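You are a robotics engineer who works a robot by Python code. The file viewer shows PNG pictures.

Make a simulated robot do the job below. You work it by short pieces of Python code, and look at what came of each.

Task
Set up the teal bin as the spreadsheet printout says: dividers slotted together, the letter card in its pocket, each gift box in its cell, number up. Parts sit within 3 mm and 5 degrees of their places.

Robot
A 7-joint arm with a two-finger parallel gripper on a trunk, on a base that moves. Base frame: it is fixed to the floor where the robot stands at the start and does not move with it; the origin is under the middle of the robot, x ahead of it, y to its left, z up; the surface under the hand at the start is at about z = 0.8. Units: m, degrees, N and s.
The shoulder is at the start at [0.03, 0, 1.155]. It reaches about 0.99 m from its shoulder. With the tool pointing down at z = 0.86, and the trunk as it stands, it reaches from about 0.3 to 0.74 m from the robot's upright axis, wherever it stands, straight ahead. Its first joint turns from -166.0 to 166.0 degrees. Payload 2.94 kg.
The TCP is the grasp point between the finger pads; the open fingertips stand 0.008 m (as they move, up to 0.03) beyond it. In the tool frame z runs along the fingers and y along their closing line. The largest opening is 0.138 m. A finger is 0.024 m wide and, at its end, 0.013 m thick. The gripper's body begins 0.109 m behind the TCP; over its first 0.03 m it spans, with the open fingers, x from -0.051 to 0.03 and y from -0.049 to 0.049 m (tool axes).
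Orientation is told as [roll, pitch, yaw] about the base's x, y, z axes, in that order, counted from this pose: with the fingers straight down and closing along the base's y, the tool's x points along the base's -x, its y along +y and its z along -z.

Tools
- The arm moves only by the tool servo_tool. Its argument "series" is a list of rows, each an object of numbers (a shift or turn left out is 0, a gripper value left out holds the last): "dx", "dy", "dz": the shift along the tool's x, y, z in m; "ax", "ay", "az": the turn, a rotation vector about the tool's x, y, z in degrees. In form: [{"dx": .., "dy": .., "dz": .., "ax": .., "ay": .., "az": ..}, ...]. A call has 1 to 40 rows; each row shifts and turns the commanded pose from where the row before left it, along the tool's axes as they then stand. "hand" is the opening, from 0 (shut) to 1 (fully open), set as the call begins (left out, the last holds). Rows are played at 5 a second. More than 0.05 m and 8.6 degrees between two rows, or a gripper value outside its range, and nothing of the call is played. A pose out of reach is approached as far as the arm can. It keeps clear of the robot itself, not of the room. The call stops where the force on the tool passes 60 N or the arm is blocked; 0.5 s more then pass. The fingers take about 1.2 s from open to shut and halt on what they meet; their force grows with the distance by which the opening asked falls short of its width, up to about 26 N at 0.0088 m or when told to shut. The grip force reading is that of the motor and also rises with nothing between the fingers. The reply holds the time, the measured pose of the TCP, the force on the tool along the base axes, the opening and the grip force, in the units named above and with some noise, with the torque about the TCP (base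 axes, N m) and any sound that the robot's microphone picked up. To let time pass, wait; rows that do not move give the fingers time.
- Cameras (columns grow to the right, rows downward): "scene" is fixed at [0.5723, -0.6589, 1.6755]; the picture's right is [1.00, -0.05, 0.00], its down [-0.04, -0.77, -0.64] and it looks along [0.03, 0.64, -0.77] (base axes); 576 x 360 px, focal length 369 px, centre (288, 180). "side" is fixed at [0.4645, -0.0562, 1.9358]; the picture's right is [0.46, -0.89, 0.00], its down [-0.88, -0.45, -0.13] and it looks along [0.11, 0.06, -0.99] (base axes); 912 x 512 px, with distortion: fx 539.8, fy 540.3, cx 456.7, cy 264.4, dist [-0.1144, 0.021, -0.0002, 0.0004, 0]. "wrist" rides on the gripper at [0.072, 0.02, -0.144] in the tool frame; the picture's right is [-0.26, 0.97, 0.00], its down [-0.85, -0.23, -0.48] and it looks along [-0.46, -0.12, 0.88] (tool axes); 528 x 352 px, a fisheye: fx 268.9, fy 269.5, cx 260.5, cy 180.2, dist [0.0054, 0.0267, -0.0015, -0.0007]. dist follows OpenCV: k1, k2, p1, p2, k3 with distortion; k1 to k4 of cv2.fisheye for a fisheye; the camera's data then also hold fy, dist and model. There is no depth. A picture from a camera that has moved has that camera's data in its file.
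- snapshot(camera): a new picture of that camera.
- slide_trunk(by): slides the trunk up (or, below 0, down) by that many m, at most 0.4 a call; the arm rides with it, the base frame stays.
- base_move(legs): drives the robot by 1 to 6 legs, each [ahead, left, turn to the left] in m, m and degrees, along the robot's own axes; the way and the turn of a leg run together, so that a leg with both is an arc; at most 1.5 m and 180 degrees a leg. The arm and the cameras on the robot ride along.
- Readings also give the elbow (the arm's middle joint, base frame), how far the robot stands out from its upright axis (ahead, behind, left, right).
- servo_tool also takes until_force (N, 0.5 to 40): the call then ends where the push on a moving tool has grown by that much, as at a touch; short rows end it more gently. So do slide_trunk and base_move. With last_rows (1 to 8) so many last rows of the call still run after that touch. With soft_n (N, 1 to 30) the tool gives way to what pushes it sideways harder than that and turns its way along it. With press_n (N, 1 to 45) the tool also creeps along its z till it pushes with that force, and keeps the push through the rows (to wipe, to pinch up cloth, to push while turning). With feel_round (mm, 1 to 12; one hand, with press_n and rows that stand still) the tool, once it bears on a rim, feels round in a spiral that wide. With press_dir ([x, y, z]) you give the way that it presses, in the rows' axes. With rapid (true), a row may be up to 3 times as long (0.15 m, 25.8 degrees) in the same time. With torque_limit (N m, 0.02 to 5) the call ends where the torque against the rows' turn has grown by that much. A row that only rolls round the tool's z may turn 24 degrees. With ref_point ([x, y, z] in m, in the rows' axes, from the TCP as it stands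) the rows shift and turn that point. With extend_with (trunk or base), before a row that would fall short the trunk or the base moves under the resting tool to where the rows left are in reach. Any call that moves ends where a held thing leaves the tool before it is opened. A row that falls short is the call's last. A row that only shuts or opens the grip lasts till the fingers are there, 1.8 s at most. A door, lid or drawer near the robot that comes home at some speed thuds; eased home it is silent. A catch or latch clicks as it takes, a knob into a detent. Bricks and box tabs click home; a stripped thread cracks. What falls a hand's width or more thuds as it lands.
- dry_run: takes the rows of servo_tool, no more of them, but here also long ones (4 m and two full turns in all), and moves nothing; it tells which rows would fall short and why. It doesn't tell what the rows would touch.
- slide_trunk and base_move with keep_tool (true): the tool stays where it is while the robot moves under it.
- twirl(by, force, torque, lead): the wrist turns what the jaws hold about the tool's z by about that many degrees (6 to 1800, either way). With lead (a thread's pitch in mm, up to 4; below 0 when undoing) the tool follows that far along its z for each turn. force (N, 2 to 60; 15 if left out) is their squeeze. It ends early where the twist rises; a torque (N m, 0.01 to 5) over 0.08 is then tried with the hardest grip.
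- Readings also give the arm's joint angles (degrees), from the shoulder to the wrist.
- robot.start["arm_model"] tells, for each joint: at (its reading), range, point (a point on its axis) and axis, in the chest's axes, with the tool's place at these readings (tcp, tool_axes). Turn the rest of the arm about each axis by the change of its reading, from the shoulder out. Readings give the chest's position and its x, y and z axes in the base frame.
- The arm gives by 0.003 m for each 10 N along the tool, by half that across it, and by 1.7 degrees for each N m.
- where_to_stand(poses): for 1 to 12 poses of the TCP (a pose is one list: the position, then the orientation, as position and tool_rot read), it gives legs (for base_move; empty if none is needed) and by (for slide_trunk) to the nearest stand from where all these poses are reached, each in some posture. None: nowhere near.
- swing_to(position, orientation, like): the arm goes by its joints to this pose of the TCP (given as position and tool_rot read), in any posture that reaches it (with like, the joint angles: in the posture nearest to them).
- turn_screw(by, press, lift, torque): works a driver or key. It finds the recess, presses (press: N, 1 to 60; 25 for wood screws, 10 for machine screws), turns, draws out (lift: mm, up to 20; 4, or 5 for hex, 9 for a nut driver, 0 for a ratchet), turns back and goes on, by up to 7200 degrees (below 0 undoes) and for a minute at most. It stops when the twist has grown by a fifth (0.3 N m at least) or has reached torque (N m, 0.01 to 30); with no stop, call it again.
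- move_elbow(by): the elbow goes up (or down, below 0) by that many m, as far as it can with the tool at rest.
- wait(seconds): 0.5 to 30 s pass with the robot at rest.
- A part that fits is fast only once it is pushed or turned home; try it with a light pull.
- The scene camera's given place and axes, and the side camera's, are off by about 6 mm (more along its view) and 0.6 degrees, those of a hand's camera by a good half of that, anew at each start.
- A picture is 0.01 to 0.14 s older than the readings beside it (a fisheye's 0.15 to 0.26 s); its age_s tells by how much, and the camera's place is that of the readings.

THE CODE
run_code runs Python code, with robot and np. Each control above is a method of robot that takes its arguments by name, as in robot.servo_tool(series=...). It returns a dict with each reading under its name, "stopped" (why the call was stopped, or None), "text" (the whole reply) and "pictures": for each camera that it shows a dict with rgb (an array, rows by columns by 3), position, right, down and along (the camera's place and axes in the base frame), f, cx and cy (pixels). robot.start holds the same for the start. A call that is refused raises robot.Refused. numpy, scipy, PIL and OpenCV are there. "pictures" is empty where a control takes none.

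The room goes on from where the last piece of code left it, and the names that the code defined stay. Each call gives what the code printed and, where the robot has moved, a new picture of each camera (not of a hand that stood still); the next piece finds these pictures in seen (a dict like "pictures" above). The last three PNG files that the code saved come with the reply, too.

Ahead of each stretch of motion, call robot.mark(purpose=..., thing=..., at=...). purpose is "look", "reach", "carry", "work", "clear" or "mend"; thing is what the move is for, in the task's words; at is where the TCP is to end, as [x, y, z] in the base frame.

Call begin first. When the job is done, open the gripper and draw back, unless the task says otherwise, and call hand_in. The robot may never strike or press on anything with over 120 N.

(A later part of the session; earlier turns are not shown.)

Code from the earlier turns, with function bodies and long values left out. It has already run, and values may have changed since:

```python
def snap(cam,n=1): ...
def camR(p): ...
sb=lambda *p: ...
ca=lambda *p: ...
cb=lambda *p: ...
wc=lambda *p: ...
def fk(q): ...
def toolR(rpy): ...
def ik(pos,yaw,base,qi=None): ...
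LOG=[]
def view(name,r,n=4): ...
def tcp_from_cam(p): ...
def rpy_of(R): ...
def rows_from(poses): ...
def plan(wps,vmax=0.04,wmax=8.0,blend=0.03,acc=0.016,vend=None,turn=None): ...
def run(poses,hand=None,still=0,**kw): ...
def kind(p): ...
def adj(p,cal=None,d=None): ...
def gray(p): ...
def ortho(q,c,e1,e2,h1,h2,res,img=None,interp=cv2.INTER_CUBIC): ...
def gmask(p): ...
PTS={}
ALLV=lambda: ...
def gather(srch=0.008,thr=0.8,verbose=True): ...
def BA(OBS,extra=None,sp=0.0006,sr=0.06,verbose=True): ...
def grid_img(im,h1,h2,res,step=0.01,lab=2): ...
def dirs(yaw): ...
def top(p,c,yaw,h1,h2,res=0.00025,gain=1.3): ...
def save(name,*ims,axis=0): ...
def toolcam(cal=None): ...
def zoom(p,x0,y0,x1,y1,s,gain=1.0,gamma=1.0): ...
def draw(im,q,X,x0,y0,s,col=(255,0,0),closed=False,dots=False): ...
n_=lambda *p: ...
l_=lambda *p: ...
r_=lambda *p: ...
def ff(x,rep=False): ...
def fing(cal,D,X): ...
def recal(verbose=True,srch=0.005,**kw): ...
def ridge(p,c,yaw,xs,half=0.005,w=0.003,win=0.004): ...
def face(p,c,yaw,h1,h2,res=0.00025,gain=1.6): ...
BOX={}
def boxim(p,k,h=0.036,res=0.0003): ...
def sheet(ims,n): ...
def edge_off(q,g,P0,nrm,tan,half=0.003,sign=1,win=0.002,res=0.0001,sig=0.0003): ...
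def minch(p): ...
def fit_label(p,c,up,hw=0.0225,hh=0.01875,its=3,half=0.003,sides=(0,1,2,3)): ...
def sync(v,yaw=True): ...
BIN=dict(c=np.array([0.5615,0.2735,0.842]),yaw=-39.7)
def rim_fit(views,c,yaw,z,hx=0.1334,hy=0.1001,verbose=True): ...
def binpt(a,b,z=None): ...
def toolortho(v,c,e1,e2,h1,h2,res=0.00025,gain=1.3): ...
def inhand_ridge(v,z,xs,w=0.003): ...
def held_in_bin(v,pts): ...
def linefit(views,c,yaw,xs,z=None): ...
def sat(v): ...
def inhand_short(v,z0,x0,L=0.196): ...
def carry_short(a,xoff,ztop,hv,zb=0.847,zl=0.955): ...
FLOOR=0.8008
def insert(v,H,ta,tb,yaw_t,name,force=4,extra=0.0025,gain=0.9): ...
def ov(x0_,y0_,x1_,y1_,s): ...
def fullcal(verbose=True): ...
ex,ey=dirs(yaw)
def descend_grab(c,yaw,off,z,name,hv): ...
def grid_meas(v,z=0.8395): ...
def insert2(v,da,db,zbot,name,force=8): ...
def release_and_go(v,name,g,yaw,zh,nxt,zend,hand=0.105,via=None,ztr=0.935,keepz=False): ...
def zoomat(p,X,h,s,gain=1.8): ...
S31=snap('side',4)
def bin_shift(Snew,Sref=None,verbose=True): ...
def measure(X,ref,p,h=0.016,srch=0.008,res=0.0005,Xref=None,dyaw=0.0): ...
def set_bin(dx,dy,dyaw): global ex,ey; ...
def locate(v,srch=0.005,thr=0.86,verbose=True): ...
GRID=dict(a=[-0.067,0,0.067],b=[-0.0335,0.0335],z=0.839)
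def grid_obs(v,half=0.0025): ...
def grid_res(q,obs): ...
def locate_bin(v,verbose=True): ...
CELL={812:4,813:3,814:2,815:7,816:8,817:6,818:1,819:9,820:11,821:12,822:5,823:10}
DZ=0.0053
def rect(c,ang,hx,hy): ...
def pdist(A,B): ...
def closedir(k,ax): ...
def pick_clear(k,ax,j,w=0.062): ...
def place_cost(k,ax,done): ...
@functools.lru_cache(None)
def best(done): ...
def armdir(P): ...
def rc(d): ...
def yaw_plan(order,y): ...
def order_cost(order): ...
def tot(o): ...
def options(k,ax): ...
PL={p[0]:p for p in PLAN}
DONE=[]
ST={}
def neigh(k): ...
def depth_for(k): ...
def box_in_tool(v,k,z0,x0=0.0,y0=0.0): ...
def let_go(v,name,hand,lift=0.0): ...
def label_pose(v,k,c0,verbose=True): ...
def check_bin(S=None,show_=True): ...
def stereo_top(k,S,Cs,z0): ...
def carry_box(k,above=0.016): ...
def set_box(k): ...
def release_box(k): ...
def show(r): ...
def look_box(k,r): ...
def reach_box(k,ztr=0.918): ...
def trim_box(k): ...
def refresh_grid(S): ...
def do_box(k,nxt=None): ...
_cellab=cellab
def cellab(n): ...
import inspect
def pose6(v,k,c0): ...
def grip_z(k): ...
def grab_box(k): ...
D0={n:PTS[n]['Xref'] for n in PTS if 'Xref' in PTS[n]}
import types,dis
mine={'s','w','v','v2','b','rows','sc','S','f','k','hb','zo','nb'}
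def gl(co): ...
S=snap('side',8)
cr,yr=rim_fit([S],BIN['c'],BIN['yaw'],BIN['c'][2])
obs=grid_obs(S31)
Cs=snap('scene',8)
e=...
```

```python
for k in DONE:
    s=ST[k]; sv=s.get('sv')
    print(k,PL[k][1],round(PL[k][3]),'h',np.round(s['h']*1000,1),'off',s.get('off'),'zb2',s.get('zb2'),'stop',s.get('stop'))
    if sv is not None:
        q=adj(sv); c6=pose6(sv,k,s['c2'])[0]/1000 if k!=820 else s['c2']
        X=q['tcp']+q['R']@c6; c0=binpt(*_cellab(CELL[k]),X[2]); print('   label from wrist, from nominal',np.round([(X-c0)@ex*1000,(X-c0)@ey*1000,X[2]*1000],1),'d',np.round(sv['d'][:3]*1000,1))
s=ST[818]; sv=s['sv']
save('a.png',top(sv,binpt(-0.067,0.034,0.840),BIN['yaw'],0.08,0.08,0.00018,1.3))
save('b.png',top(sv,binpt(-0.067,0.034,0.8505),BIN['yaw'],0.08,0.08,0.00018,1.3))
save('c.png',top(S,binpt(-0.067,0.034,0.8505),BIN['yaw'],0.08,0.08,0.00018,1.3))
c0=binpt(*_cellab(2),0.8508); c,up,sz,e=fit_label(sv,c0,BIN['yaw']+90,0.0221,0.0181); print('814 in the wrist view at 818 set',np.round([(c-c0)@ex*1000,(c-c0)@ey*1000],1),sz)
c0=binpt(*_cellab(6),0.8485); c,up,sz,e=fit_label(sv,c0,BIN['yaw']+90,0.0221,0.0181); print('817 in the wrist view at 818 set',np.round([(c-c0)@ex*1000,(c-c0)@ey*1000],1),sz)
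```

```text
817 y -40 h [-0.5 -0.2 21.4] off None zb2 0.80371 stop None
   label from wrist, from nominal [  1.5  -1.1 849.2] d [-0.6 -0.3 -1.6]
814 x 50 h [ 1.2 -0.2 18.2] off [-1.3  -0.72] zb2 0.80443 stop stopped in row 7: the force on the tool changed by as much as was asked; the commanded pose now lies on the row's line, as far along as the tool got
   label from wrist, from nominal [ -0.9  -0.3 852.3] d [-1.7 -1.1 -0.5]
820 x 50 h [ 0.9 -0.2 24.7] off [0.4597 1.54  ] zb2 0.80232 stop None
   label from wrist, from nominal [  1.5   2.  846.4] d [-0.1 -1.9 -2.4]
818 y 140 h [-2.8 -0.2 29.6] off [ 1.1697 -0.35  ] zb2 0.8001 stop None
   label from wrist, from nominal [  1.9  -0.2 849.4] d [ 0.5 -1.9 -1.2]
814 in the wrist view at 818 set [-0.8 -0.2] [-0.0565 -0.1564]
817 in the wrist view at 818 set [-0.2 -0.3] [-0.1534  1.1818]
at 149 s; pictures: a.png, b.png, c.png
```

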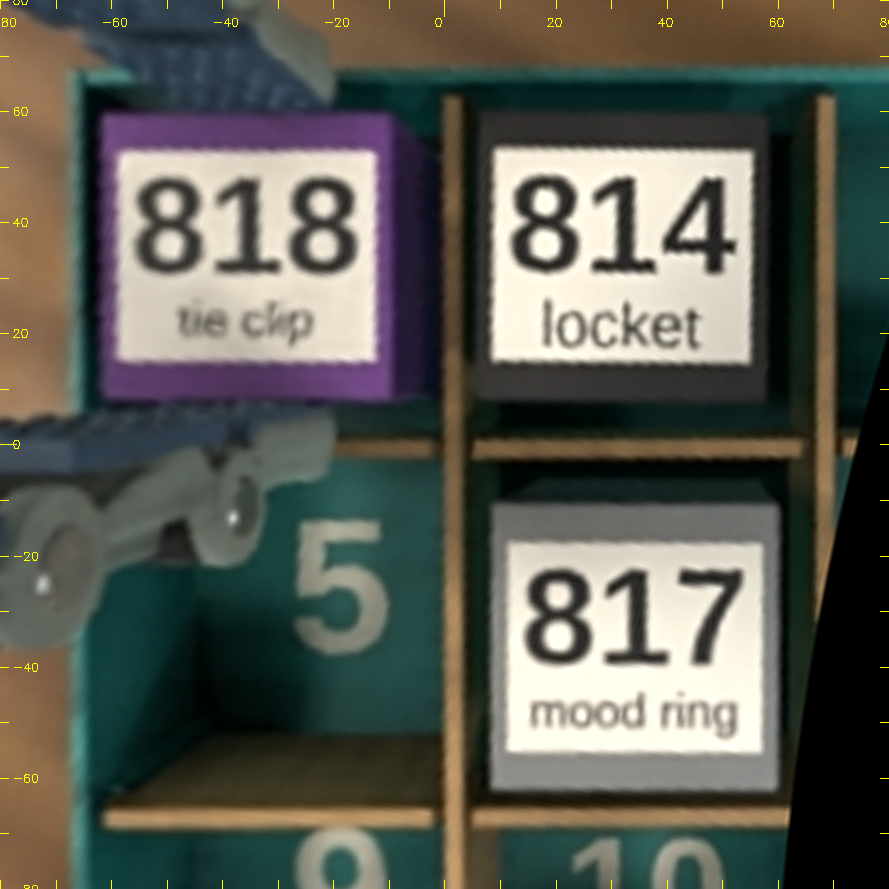

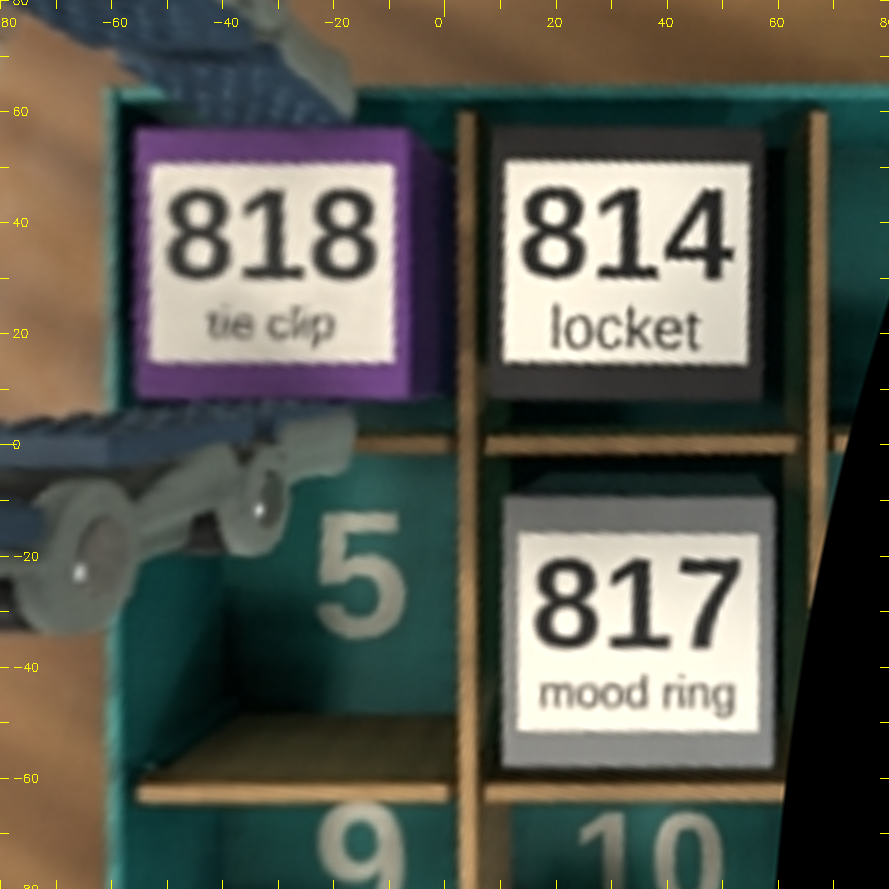

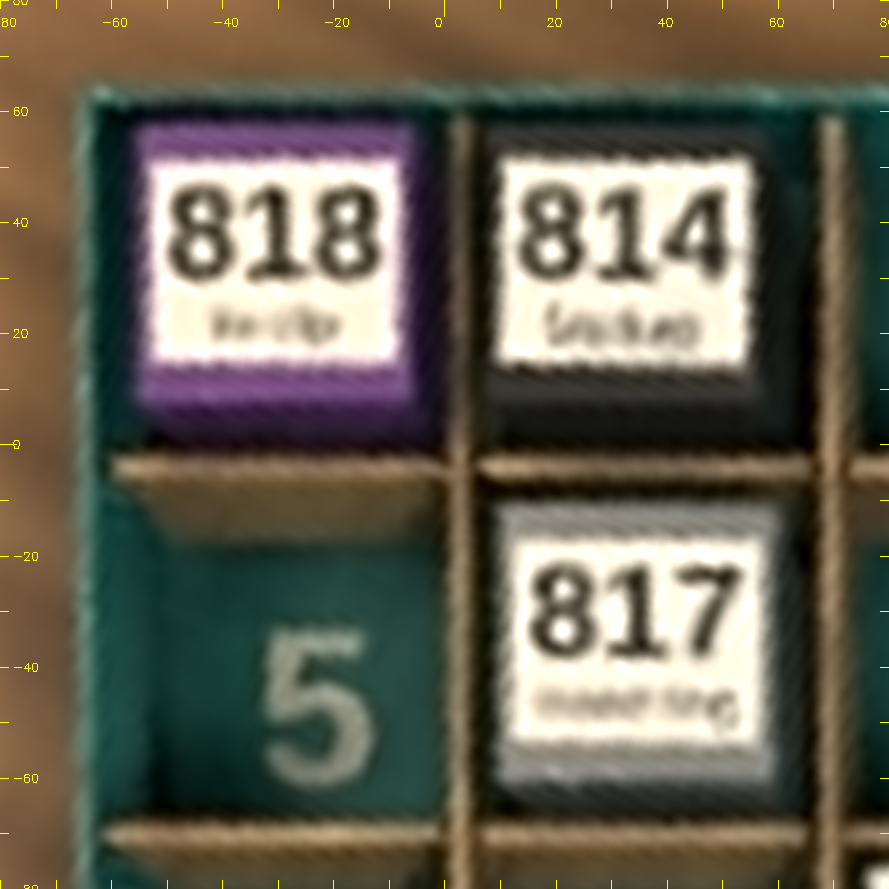

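```python
GRID['a']=[-0.067+0.0007,0.0007,0.067+0.0007]; GRID['b']=[-0.0335+0.0001,0.0335+0.0001]
def do_box(k,nxt=None):
    s=ST[k]
    if not(abs(s['c'][1])<0.004 and abs(s['c'][0])<0.004 and grip_z(k)-0.004<s['t'][2]<0.0255): print('NOT GRIPPING: off'); return
    grab_box(k)
    if not(0.047<s['hv']['r']['gripper_width']<0.051): print('grip odd'); return
    v=carry_box(k)
    if not s['ok']: print('CHECK over cell'); save('a.png',zoom(v,0,0,528,352,2.5,1.1,0.9)); return
    w=set_box(k)
    save('c.png',zoom(w,100,40,430,300,3,1.2,0.9))
    if s['zb2']>FLOOR+0.0095 or abs(s['off']).max()>1.5: print('CHECK set'); return
    release_box(k)
    if nxt:
        v=reach_box(nxt); check_bin(); save('a.png',zoom(v,100,40,430,300,3,1.1,0.9))
do_box(823,819)
```

```text
{'stopped': None, 'clock': 150.0, 'position': [0.8059, -0.2705, 0.8769], 'tool_rot': [-0.1, -0.1, 152.5], 'ft_force': [0.4, -0.4, -0.7], 'gripper_width': 0.0494, 'grip_force': 15.3, 'joint angles': [59.2, 58.3, 46.0, 86.0, -47.1, 56.5, -127.4]} ['mean force: [0.07, -0.02, -0.03]']
1 rows; cmd [ 0.8075 -0.272   0.8796] [  0.       0.     152.9558] camtcp None None
held 823 ['b812', 'b813', 'b816', 'b819'] rms 0.07 d [ 0.85 -0.77 -0.14] [-0.061 -0.    -0.08 ] tcp [ 0.8063 -0.2716  0.8764] [  0.09  -0.22 152.67]
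held: label [ 0.3 -0.4 20. ] -0.3 36 0.11
sync: true [ 0.8063 -0.2716  0.8764] [  0.09  -0.22 152.67] minus cmd [-1.2  0.4 -3.2]
{'stopped': None, 'clock': 154.9, 'position': [0.4913, 0.2424, 0.8916], 'tool_rot': [0.4, -0.2, 50.4], 'ft_force': [-0.5, -0.6, 0.0], 'gripper_width': 0.0494, 'grip_force': 14.6, 'joint angles': [-16.0, 45.1, 28.3, 96.8, -27.9, 44.9, 31.9]} ['mean force: [-0.05, -0.04, -0.35]']
24 rows; cmd [0.4927 0.2402 0.8869] [ 0.      0.     50.4275] camtcp None None
823 over cell n 65 d [-0.12 -0.34 -1.45] [-0.06 -0.    0.07] tcp [0.4912 0.2402 0.8892] [ 0.44 -0.3  50.38] {'a0': -0.01, 'a1': 0.27, 'a2': -0.11, 'b0': 0.14, 'b1': 0.37, 'ra+1': -1.08, 'ra-1': -0.01, 'rb-1': -0.22}
in hand now [ 0.4 -0.4 19.6] -0.2 0.16 model [ 1.1 -0.2 17.7]
off cell centre [-1.68 -0.59] bottom z 819.11
sync: true [0.4912 0.2402 0.8892] [ 0.44 -0.3  50.38] minus cmd [-1.5 -0.   2.3]
down 18.2 15.6
{'stopped': None, 'clock': 156.5, 'position': [0.4924, 0.2405, 0.8757], 'tool_rot': [0.4, -0.2, 50.4], 'ft_force': [-0.7, 0.3, -0.3], 'gripper_width': 0.0494, 'grip_force': 15.4, 'joint angles': [-16.5, 46.7, 27.4, 96.6, -28.6, 43.5, 32.1]} []
7 rows; cmd [0.4924 0.2398 0.8736] [ 0.      0.     50.4275] camtcp None None
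823 set n 63 d [ 0.34 -0.4  -2.66] [-0.06  0.03  0.02] tcp [0.4926 0.2404 0.8738] [ 0.43 -0.28 50.48] {'a0': -0.13, 'a1': 0.23, 'a2': -0.09, 'b0': 0.24, 'b1': 0.12, 'ra+1': -1.27, 'ra-1': 0.07, 'rb-1': -0.23}
set: off centre [-0.68  0.36] bottom z 803.7
{'stopped': None, 'clock': 158.0, 'position': [0.4917, 0.2412, 0.8883], 'tool_rot': [0.4, -0.2, 50.4], 'ft_force': [0.7, -0.5, -1.0], 'gripper_width': 0.0546, 'grip_force': 0.1, 'joint angles': [-16.0, 45.3, 28.0, 96.8, -27.8, 44.7, 31.6]} []
4 rows; cmd [0.4925 0.2401 0.8876] [ 0.      0.     50.4275] camtcp None None
{'stopped': None, 'clock': 162.3, 'position': [0.9032, -0.1859, 0.8776], 'tool_rot': [0.3, -0.2, 59.9], 'ft_force': [-0.4, -1.4, -0.1], 'gripper_width': 0.0643, 'grip_force': 0.1, 'joint angles': [34.9, 66.3, 28.8, 54.6, -28.8, 65.1, -44.2]} ['mean force: [-0.14, -0.16, 0.1]']
21 rows; cmd [ 0.9045 -0.1874  0.8813] [ 0.      0.     60.1116] camtcp None None
at 819 ['b813', 'b819'] rms 0.04 d [-0.79 -0.52 -0.03] [ 0.027  0.02  -0.06 ] tcp [ 0.9034 -0.1876  0.8783] [ 0.3  -0.34 59.96]
box in tool: model [-0.6 -0.9 19.5] label [-1.2 -1.1 20.7] -0.3 36 0.05 planned z 22.5
placed (da,db,turn,fit) {817: (0.6, -0.9, -0.5, 0.08), 814: (-1.4, -0.4, -1.4, 0.1), 820: (0.6, 0.6, -0.1, 0.09), 818: (2.8, -0.2, 0.1, 0.1), 823: (-1.0, -0.3, 0.4, 0.06)}
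grid {'a0': -0.2, 'a1': 0.1, 'a2': -0.1, 'b0': 0.1, 'b1': -0.1, 'ra+1': 0.4, 'ra-1': -0.3, 'rb+1': 0.1, 'rb-1': -0.4}
at 162 s; pictures: scene, wrist, side, c.png, b.png, a.png
```

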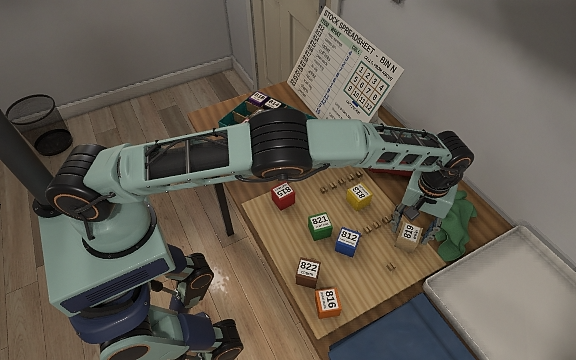

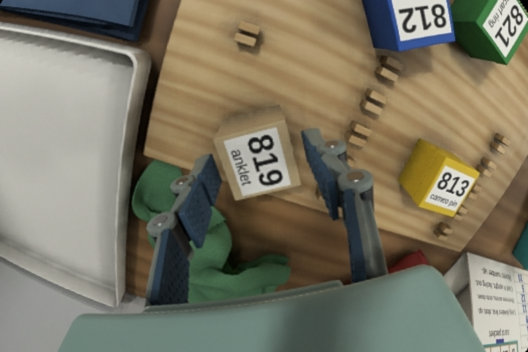

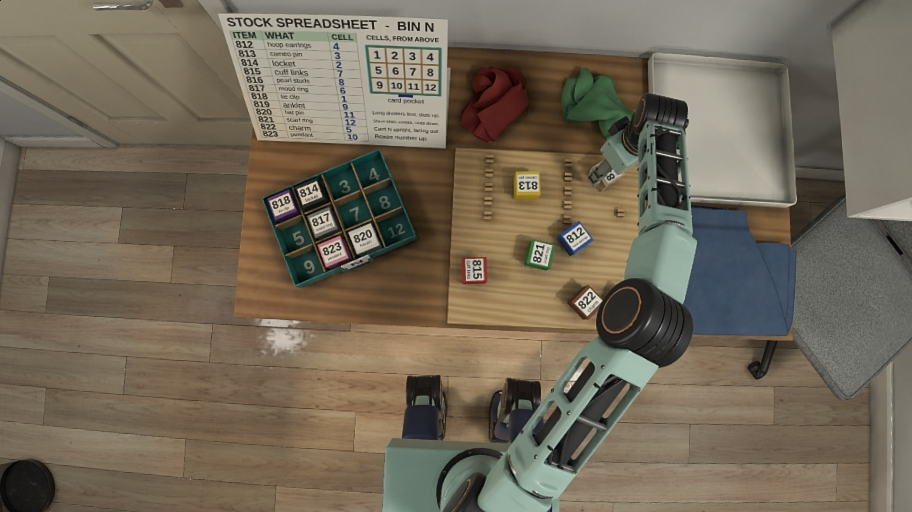

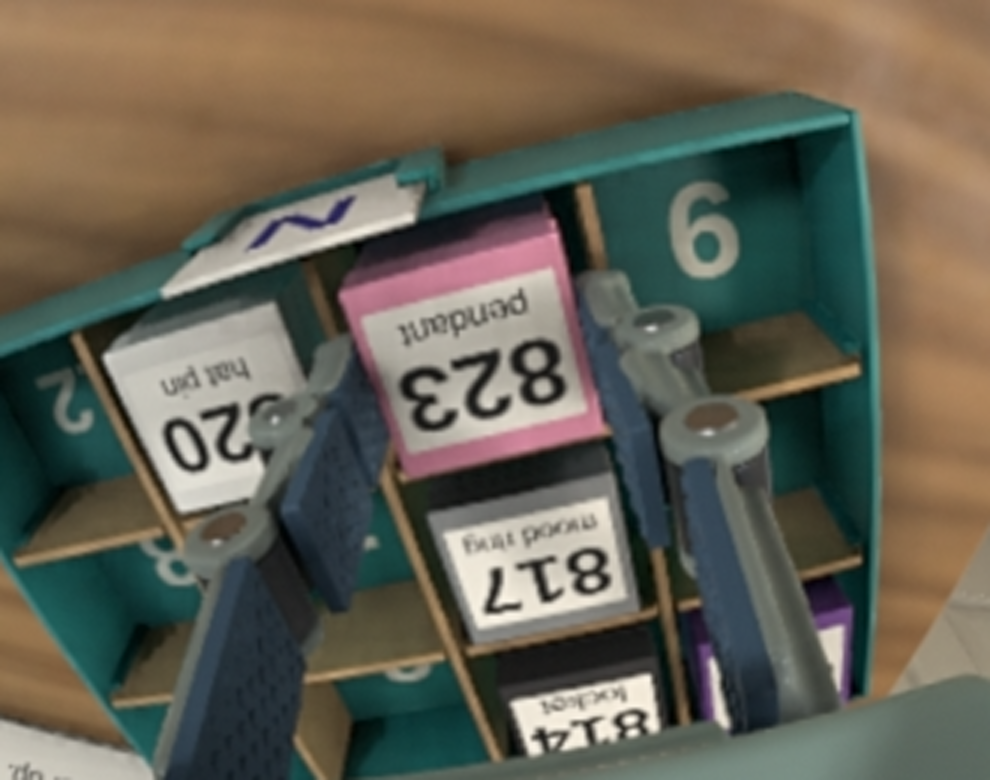

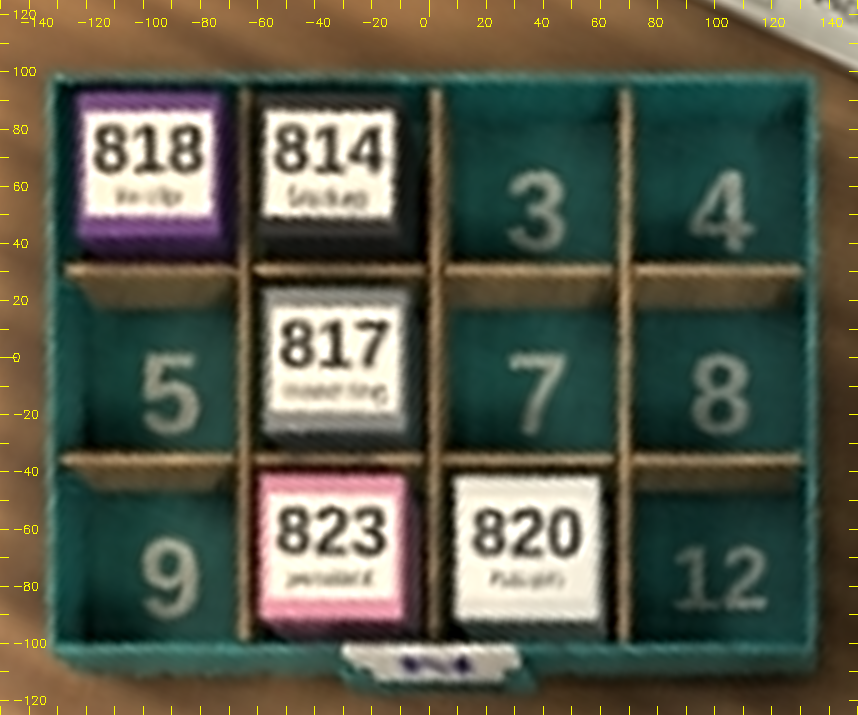

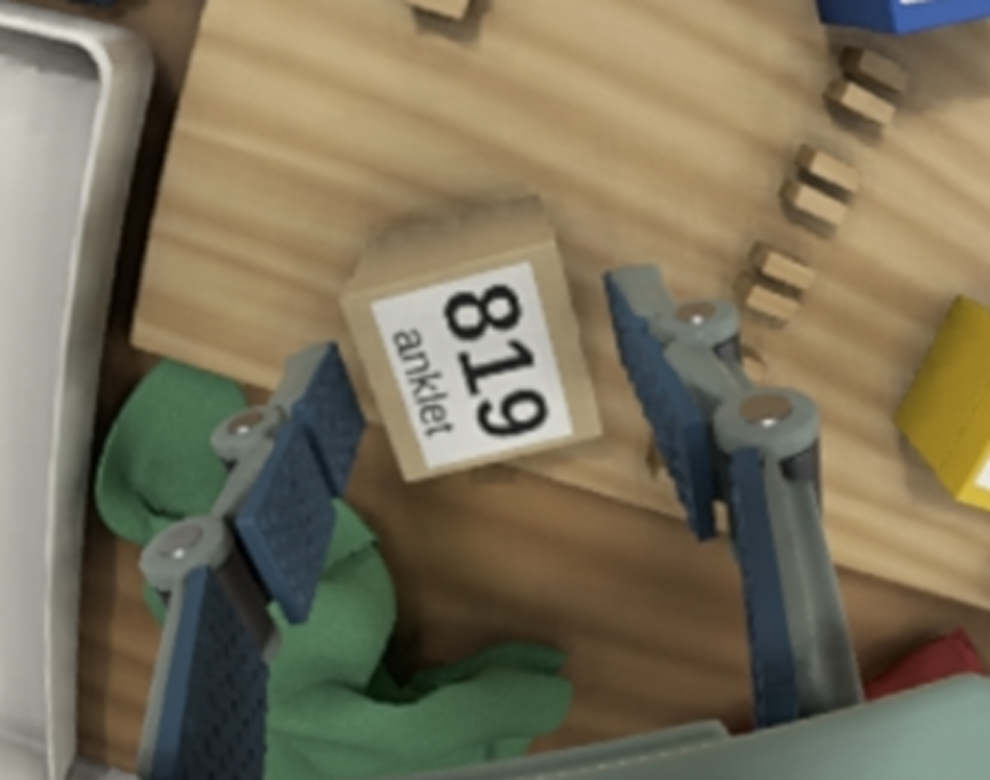

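```python
do_box(819)
sv=ST[819].get('sv')
if sv is not None:
    save('a.png',zoom(sv,0,0,528,352,2.5,1.1,0.9)); save('b.png',top(sv,binpt(-0.067,0.0,0.8505),BIN['yaw'],0.09,0.11,0.00025,1.3))
```

```text
{'stopped': None, 'clock': 163.5, 'position': [0.9031, -0.1859, 0.8777], 'tool_rot': [0.2, -0.2, 59.9], 'ft_force': [-0.2, -0.6, -0.7], 'gripper_width': 0.0494, 'grip_force': 15.0, 'joint angles': [34.9, 66.3, 28.8, 54.6, -28.8, 65.0, -44.2]} ['mean force: [-0.07, 0.24, 0.29]']
1 rows; cmd [ 0.9045 -0.1874  0.8813] [ 0.      0.     60.1116] camtcp None None
held 819 ['b813', 'b819'] rms 0.02 d [-0.36 -1.29  0.16] [ 0.013  0.012 -0.016] tcp [ 0.9038 -0.1884  0.8786] [ 0.27 -0.34 60.  ]
held: label [-1.8 -0.3 21.2] -0.0 36 0.1
sync: true [ 0.9038 -0.1884  0.8786] [ 0.27 -0.34 60.  ] minus cmd [-0.7 -1.  -2.7]
{'stopped': None, 'clock': 168.8, 'position': [0.4413, 0.2839, 0.894], 'tool_rot': [0.3, 0.4, -39.6], 'ft_force': [0.8, -0.2, -0.3], 'gripper_width': 0.0494, 'grip_force': 15.7, 'joint angles': [-34.3, 44.0, 12.7, 92.4, -12.2, 44.5, 116.9]} ['mean force: [0.18, -0.16, -0.37]']
26 rows; cmd [0.4399 0.2827 0.8895] [  0.       0.     -39.5725] camtcp None None
819 over cell n 53 d [ 1.08  0.53 -1.49] [0.02 0.05 0.02] tcp [0.4409 0.2853 0.8924] [  0.39   0.33 -39.53] {'a0': -0.16, 'a1': 0.21, 'a2': 0.16, 'b0': -0.03, 'b1': 0.01, 'ra-1': -1.25, 'rb+1': -0.17, 'rb-1': 0.29}
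in hand now [ 1.3  1.1 18.1] -0.1 0.44 model [-0.9 -0.2 20. ]
off cell centre [-1.33  3.15] bottom z 819.74
CHECK over cell
at 169 s; pictures: scene, wrist, side, a.png
```

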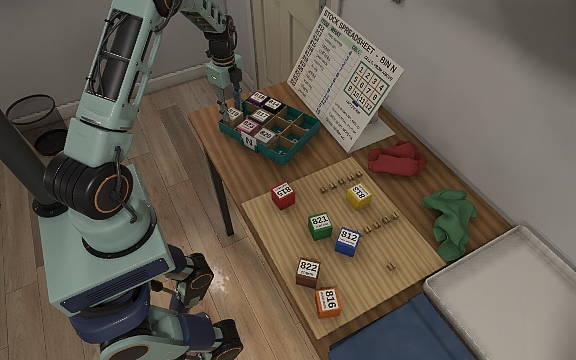

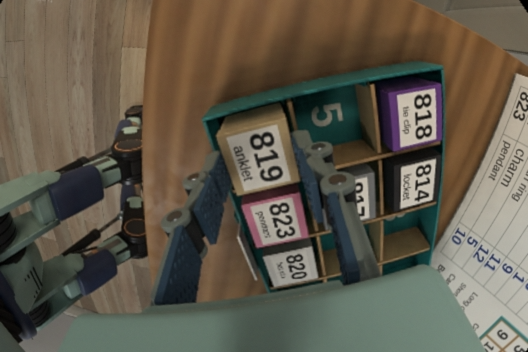

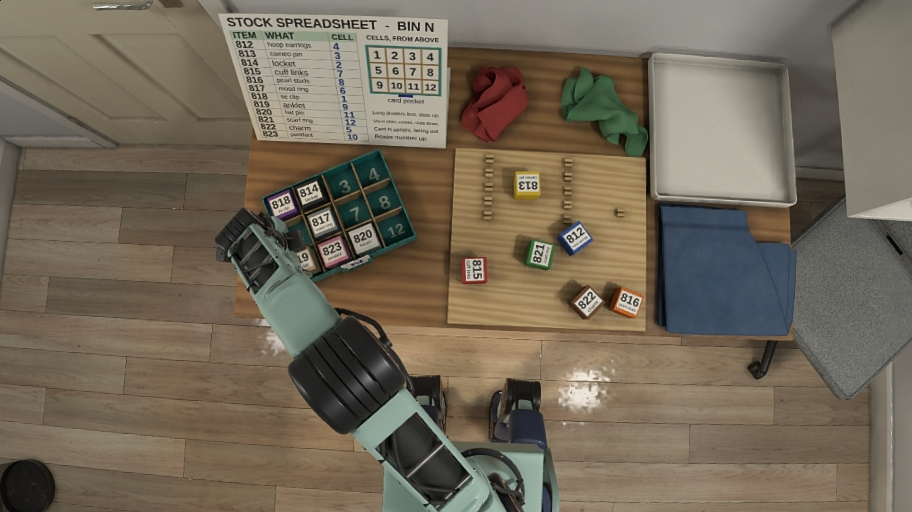

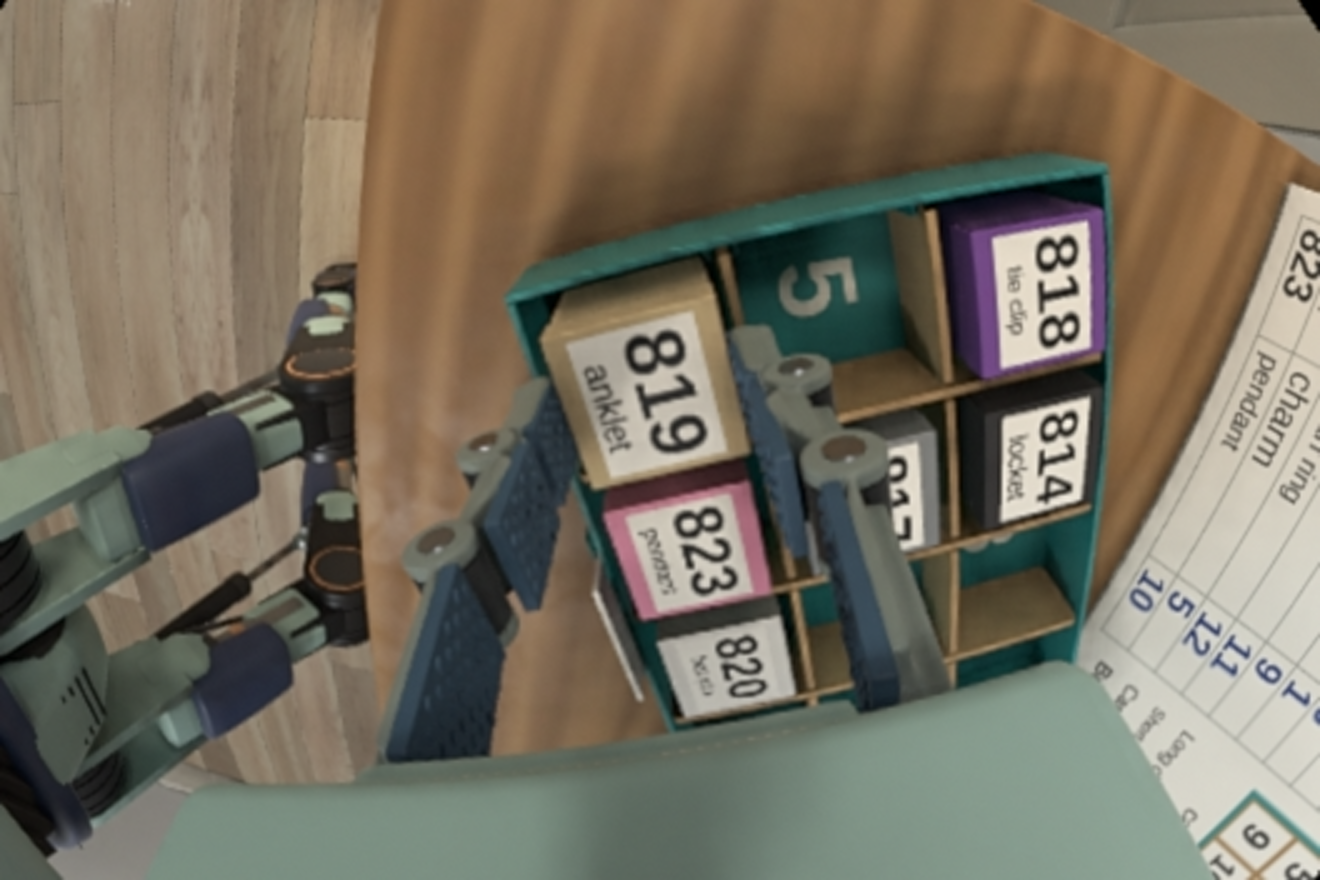

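```python
s=ST[819]; print(pose6(s['hv'],819,s['hc']),pose6(s['ov'],819,s['hc']))
save('a.png',zoom(s['hv'],170,70,370,250,4,1.1,0.9)); save('b.png',zoom(s['ov'],170,70,370,250,4,1.1,0.9))
ov=s['ov']
for k in (818,814,823,820):
    for dz in (0,):
        c0=binpt(*_cellab(CELL[k]),BOX[k]['c'][2]-DZ+dz); c,up,sz,e=fit_label(ov,c0,BIN['yaw']+90,0.0221,0.0181,half=0.004); print(k,np.round([(c-c0)@ex*1000,(c-c0)@ey*1000],1),np.round(sz,2),round(e,2))
save('c.png',top(ov,binpt(-0.067,0.0,0.8505),BIN['yaw'],0.09,0.11,0.00025,1.3))
```

```text
(array([-2.1, -0.4, 22.2]), array([-0.4, -1.3, -0.2]), np.float64(0.037)) (array([-2.2, -0.4, 27.3]), array([-1.9, -9. , -0.8]), np.float64(0.067))
818 [ 1.5 -0.7] [ 0.03 -0.04] 0.04
814 [-2.9 -0.6] [0.05 0.08] 0.05
823 [-0.9  0.3] [-0.05  0.63] 0.03
820 [-1.7  1.3] [-0.17  1.64] 0.07
at 169 s; pictures: a.png, b.png, c.png
```

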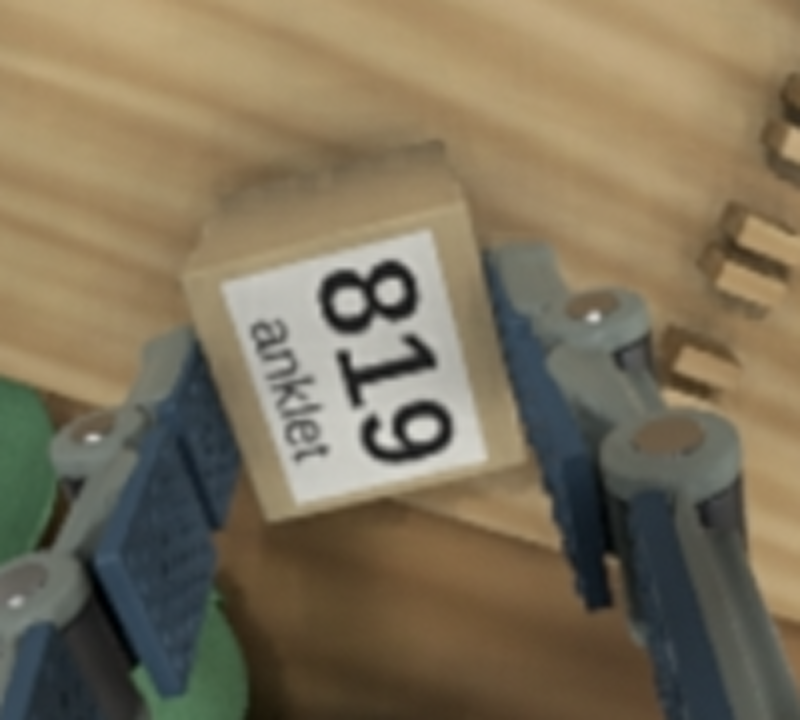

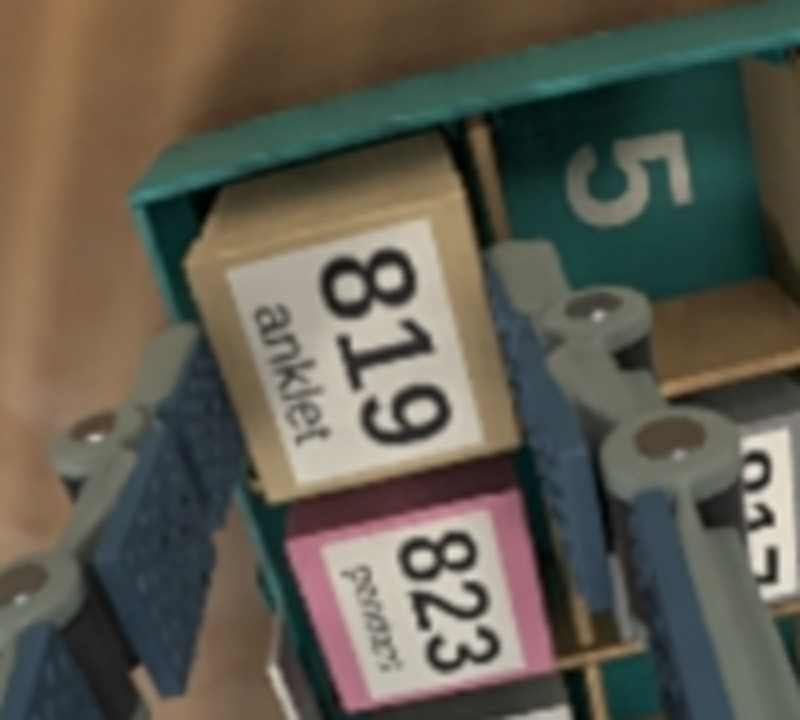

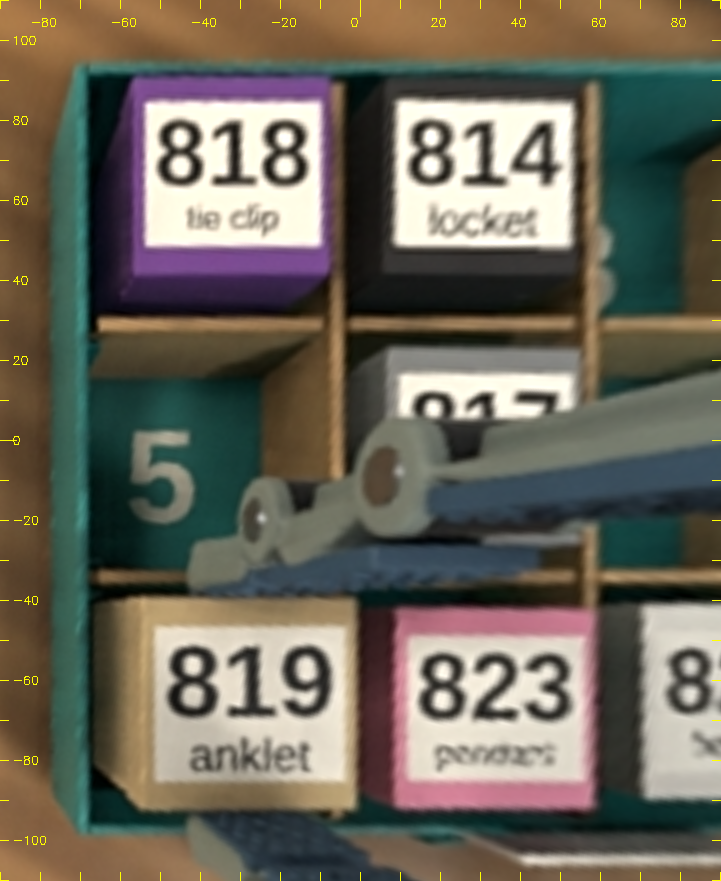

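```python
for z in (0.026,0.028,0.030):
    print(pose6(s['ov'],819,[-0.0021,-0.0003,z]), box_in_tool(s['ov'],819,z,-0.002,0))
print(pose6(ST[823]['hv'],823,ST[823]['hc']),pose6(ST[823]['ov'],823,ST[823]['hc']))
for L in LOG[-14:]:
    r=L['r']; print(r.get('clock'),r.get('gripper_width'),r.get('grip_force'),r.get('text')[-330:].replace('\n',' | ') if 0 else '')
print(s['r']['text'])
```

```text
(array([-2.2, -0.4, 27.3]), array([-1.9, -9. , -0.8]), np.float64(0.068)) (array([0.0013, 0.0011, 0.0181]), np.float64(-0.07647805992871781), 36, np.float64(0.4380734783024362))
(array([-2.2, -0.4, 27.3]), array([-1.9, -9. , -0.8]), np.float64(0.068)) (array([0.0013, 0.0011, 0.0181]), np.float64(-0.07616956074440395), 36, np.float64(0.4385335905914401))
(array([-2. , -0.5, 28.9]), array([-0.4, -1.3, -0.3]), np.float64(0.032)) (array([0.0013, 0.0011, 0.0181]), np.float64(-0.07606279083398704), 36, np.float64(0.4373096990230669))
(array([ 0.1, -0.5, 20.4]), array([-0.5, -1.6, -0.5]), np.float64(0.034)) (array([ 0.3, -0.4, 19.9]), array([-0.6, -1.8, -0.5]), np.float64(0.035))
132.5 0.0578 0.0 
136.0 0.0648 0.1 
136.8 0.0494 12.6 
141.5 0.0494 13.0 
143.4 0.0494 12.9 
143.9 0.0576 0.1 
148.8 0.0647 0.1 
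150.0 0.0494 15.3 
154.9 0.0494 14.6 
156.5 0.0494 15.4 
158.0 0.0546 0.1 
162.3 0.0643 0.1 
163.5 0.0494 15.0 
168.8 0.0494 15.7 
clock: 168.8
position: [0.4413, 0.2839, 0.894]
tool_rot: [0.3, 0.4, -39.6]
ft_force: [0.8, -0.2, -0.3]
mean force: [0.18, -0.16, -0.37]
torque: [-0.02, 0.0, -0.02]
gripper_width: 0.0494
grip_force: 15.7
joint angles: [-34.3, 44.0, 12.7, 92.4, -12.2, 44.5, 116.9]
elbow: [0.3751, 0.0193, 1.3912]
joints allow a turn about the tool's z of: [100.0, -320.0]
trunk travel left (down, up): [-0.374, 0.079]
robot x, y, heading: [0.2143, -0.2334, 25.2]
stands out: [0.479, 0.283, 0.467, 0.283]
chest position: [0.2146, -0.2327, 1.1541]
chest axes: [[0.9062, 0.423, 0.0], [-0.423, 0.9062, 0.0], [0.0, 0.0, 1.0]]
at 169 s; pictures: none, as the robot has not moved
```

```python
s=ST[819]; s['h']=np.array([-0.0010,-0.0002,0.0267]); s['c2']=np.array([-0.002,-0.0005,0.0289])
hb=held_in_bin(s['ov'],[s['h'],s['h']+[0,0,s['H']]]); print(hb, np.array(cellab(9))*1000)
S=snap('side',8); S['name']='chk'
save('a.png',top(S,binpt(*cellab(9),hb[0,2]/1000),BIN['yaw'],0.05,0.05,0.000125,1.3))
save('b.png',top(s['ov'],binpt(*cellab(9),hb[0,2]/1000),BIN['yaw'],0.05,0.05,0.000125,1.3))
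save('c.png',top(s['ov'],binpt(-0.1005,-0.034,0.840),BIN['yaw'],0.05,0.075,0.00016,1.3))
q=adj(S); g=minch(S); c0=binpt(*cellab(9),hb[0,2]/1000)
print('right edge',[round(edge_off(q,g,c0+ex*0.0223+ey*t,ex,ey,half=0.004,sign=-1)[0]*1000,1) for t in np.linspace(-0.012,0.016,6)])
print('front edge',[round(edge_off(q,g,c0-ey*0.0181+ex*t,-ey,ex,half=0.005,sign=-1)[0]*1000,1) for t in np.linspace(0.0,0.018,5)])
print('back edge',[round(edge_off(q,g,c0+ey*0.0181+ex*t,ey,ex,half=0.005,sign=-1)[0]*1000,1) for t in np.linspace(0.0,0.018,5)])
```

```text
[[-101.13  -64.16  865.71]
 [-101.43  -63.8   813.04]] [-100.15  -67.  ]
right edge [np.float64(0.4), np.float64(0.9), np.float64(0.5), np.float64(0.8), np.float64(0.7), np.float64(0.8)]
front edge [np.float64(-4.9), np.float64(-3.5), np.float64(-3.3), np.float64(-3.4), np.float64(3.4)]
back edge [np.float64(4.1), np.float64(4.1), np.float64(3.9), np.float64(4.0), np.float64(4.1)]
at 169 s; pictures: a.png, b.png, c.png
```

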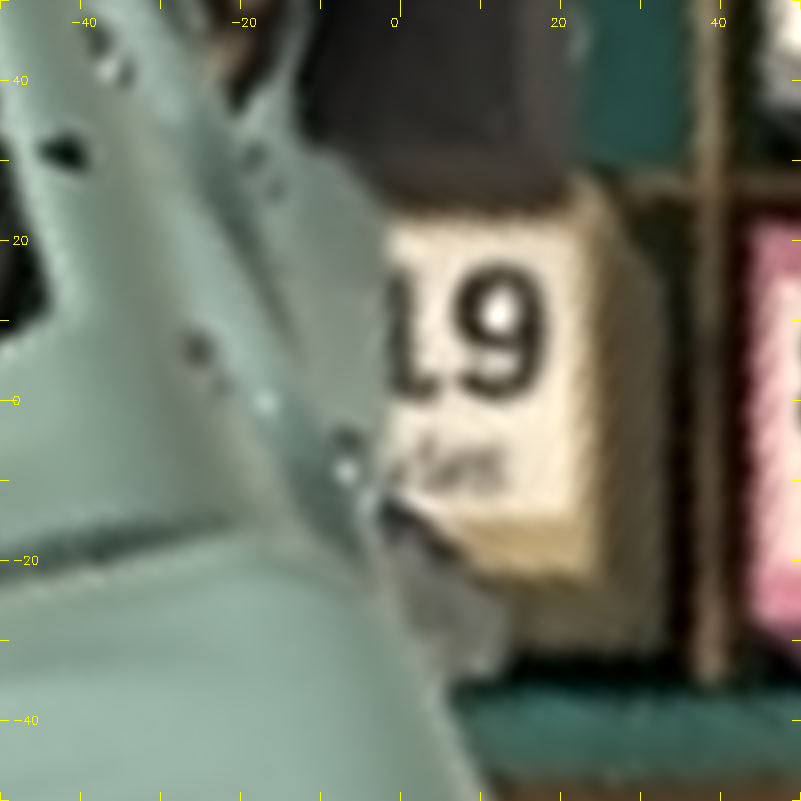

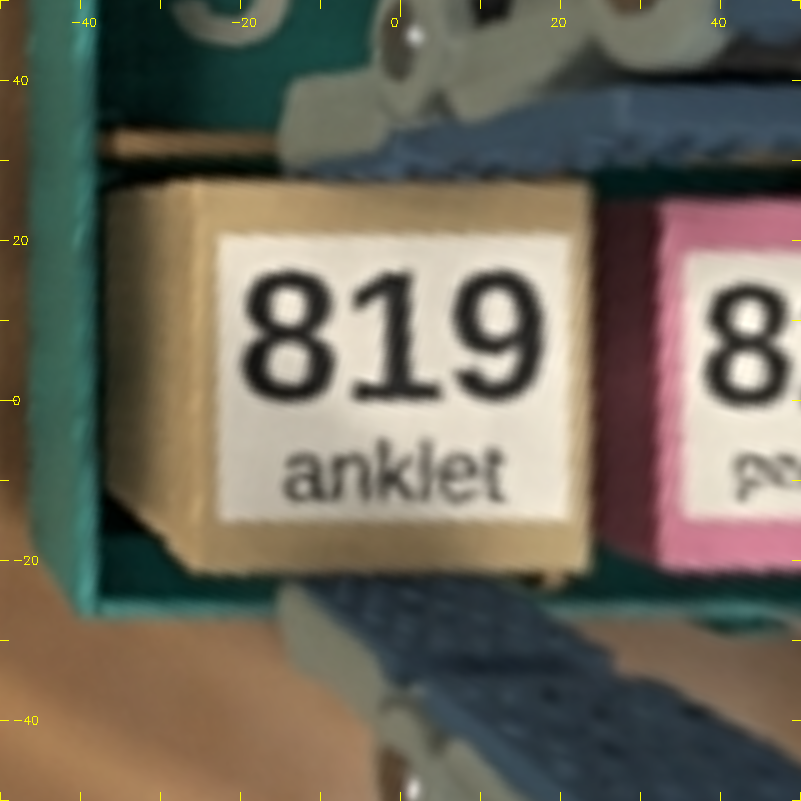

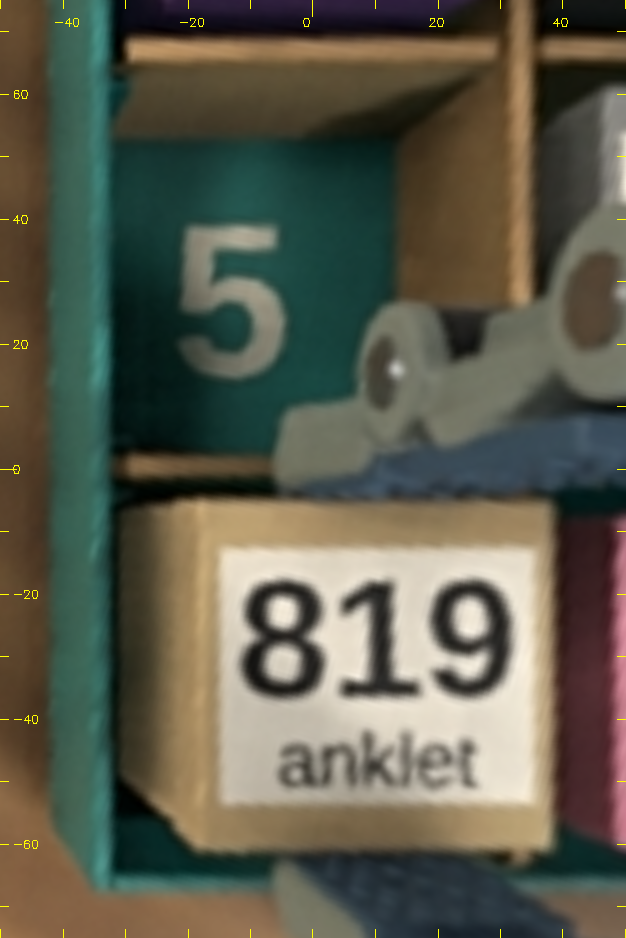

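```python
s['err']=np.array([-0.6,3.4]); s['zb']=hb[1,2]/1000
w=set_box(819); print(pose6(w,819,[-0.002,-0.0005,0.030]))
S=snap('side',8); S['name']='chk'
zt=held_in_bin(w,[s['h']])[0,2]/1000
save('a.png',top(S,binpt(*cellab(9),zt),BIN['yaw'],0.05,0.05,0.000125,1.3))
save('b.png',top(w,binpt(*cellab(9),zt),BIN['yaw'],0.05,0.05,0.000125,1.3))
for k in (818,814):
    c0=binpt(*_cellab(CELL[k]),BOX[k]['c'][2]-DZ); c,up,sz,e=fit_label(w,c0,BIN['yaw']+90,0.0221,0.0181,half=0.004); print(k,np.round([(c-c0)@ex*1000,(c-c0)@ey*1000],1),np.round(sz,2),round(e,2))
```

```text
sync: true [0.4409 0.2853 0.8924] [  0.39   0.33 -39.53] minus cmd [1.  2.6 2.9]
down 12.1 16.3
{'stopped': None, 'clock': 170.4, 'position': [0.439, 0.2834, 0.8809], 'tool_rot': [0.3, 0.4, -39.6], 'ft_force': [1.1, -0.7, -0.7], 'gripper_width': 0.0494, 'grip_force': 15.5, 'joint angles': [-34.7, 45.0, 12.3, 93.1, -12.4, 42.8, 117.2]} []
7 rows; cmd [0.4396 0.283  0.8803] [  0.       0.     -39.5725] camtcp None None
819 set n 47 d [ 0.39  0.64 -1.65] [0.02 0.03 0.03] tcp [0.4389 0.2835 0.8807] [  0.24   0.28 -39.6 ] {'a0': -0.55, 'a1': 0.16, 'a2': 0.12, 'b0': -0.04, 'b1': 0.07, 'ra-1': -1.5, 'rb+1': -0.33, 'rb-1': 0.06}
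set: off centre [-1.55  0.36] bottom z 801.29
(array([-2.1, -0.5, 28.8]), array([-0.5, -1.5, -0.3]), np.float64(0.04))
818 [ 1.2 -0.7] [-0.02 -0.06] 0.03
814 [-3.2 -0.7] [-0.03  0.06] 0.04
at 170 s; pictures: scene, wrist, side, a.png, b.png
```

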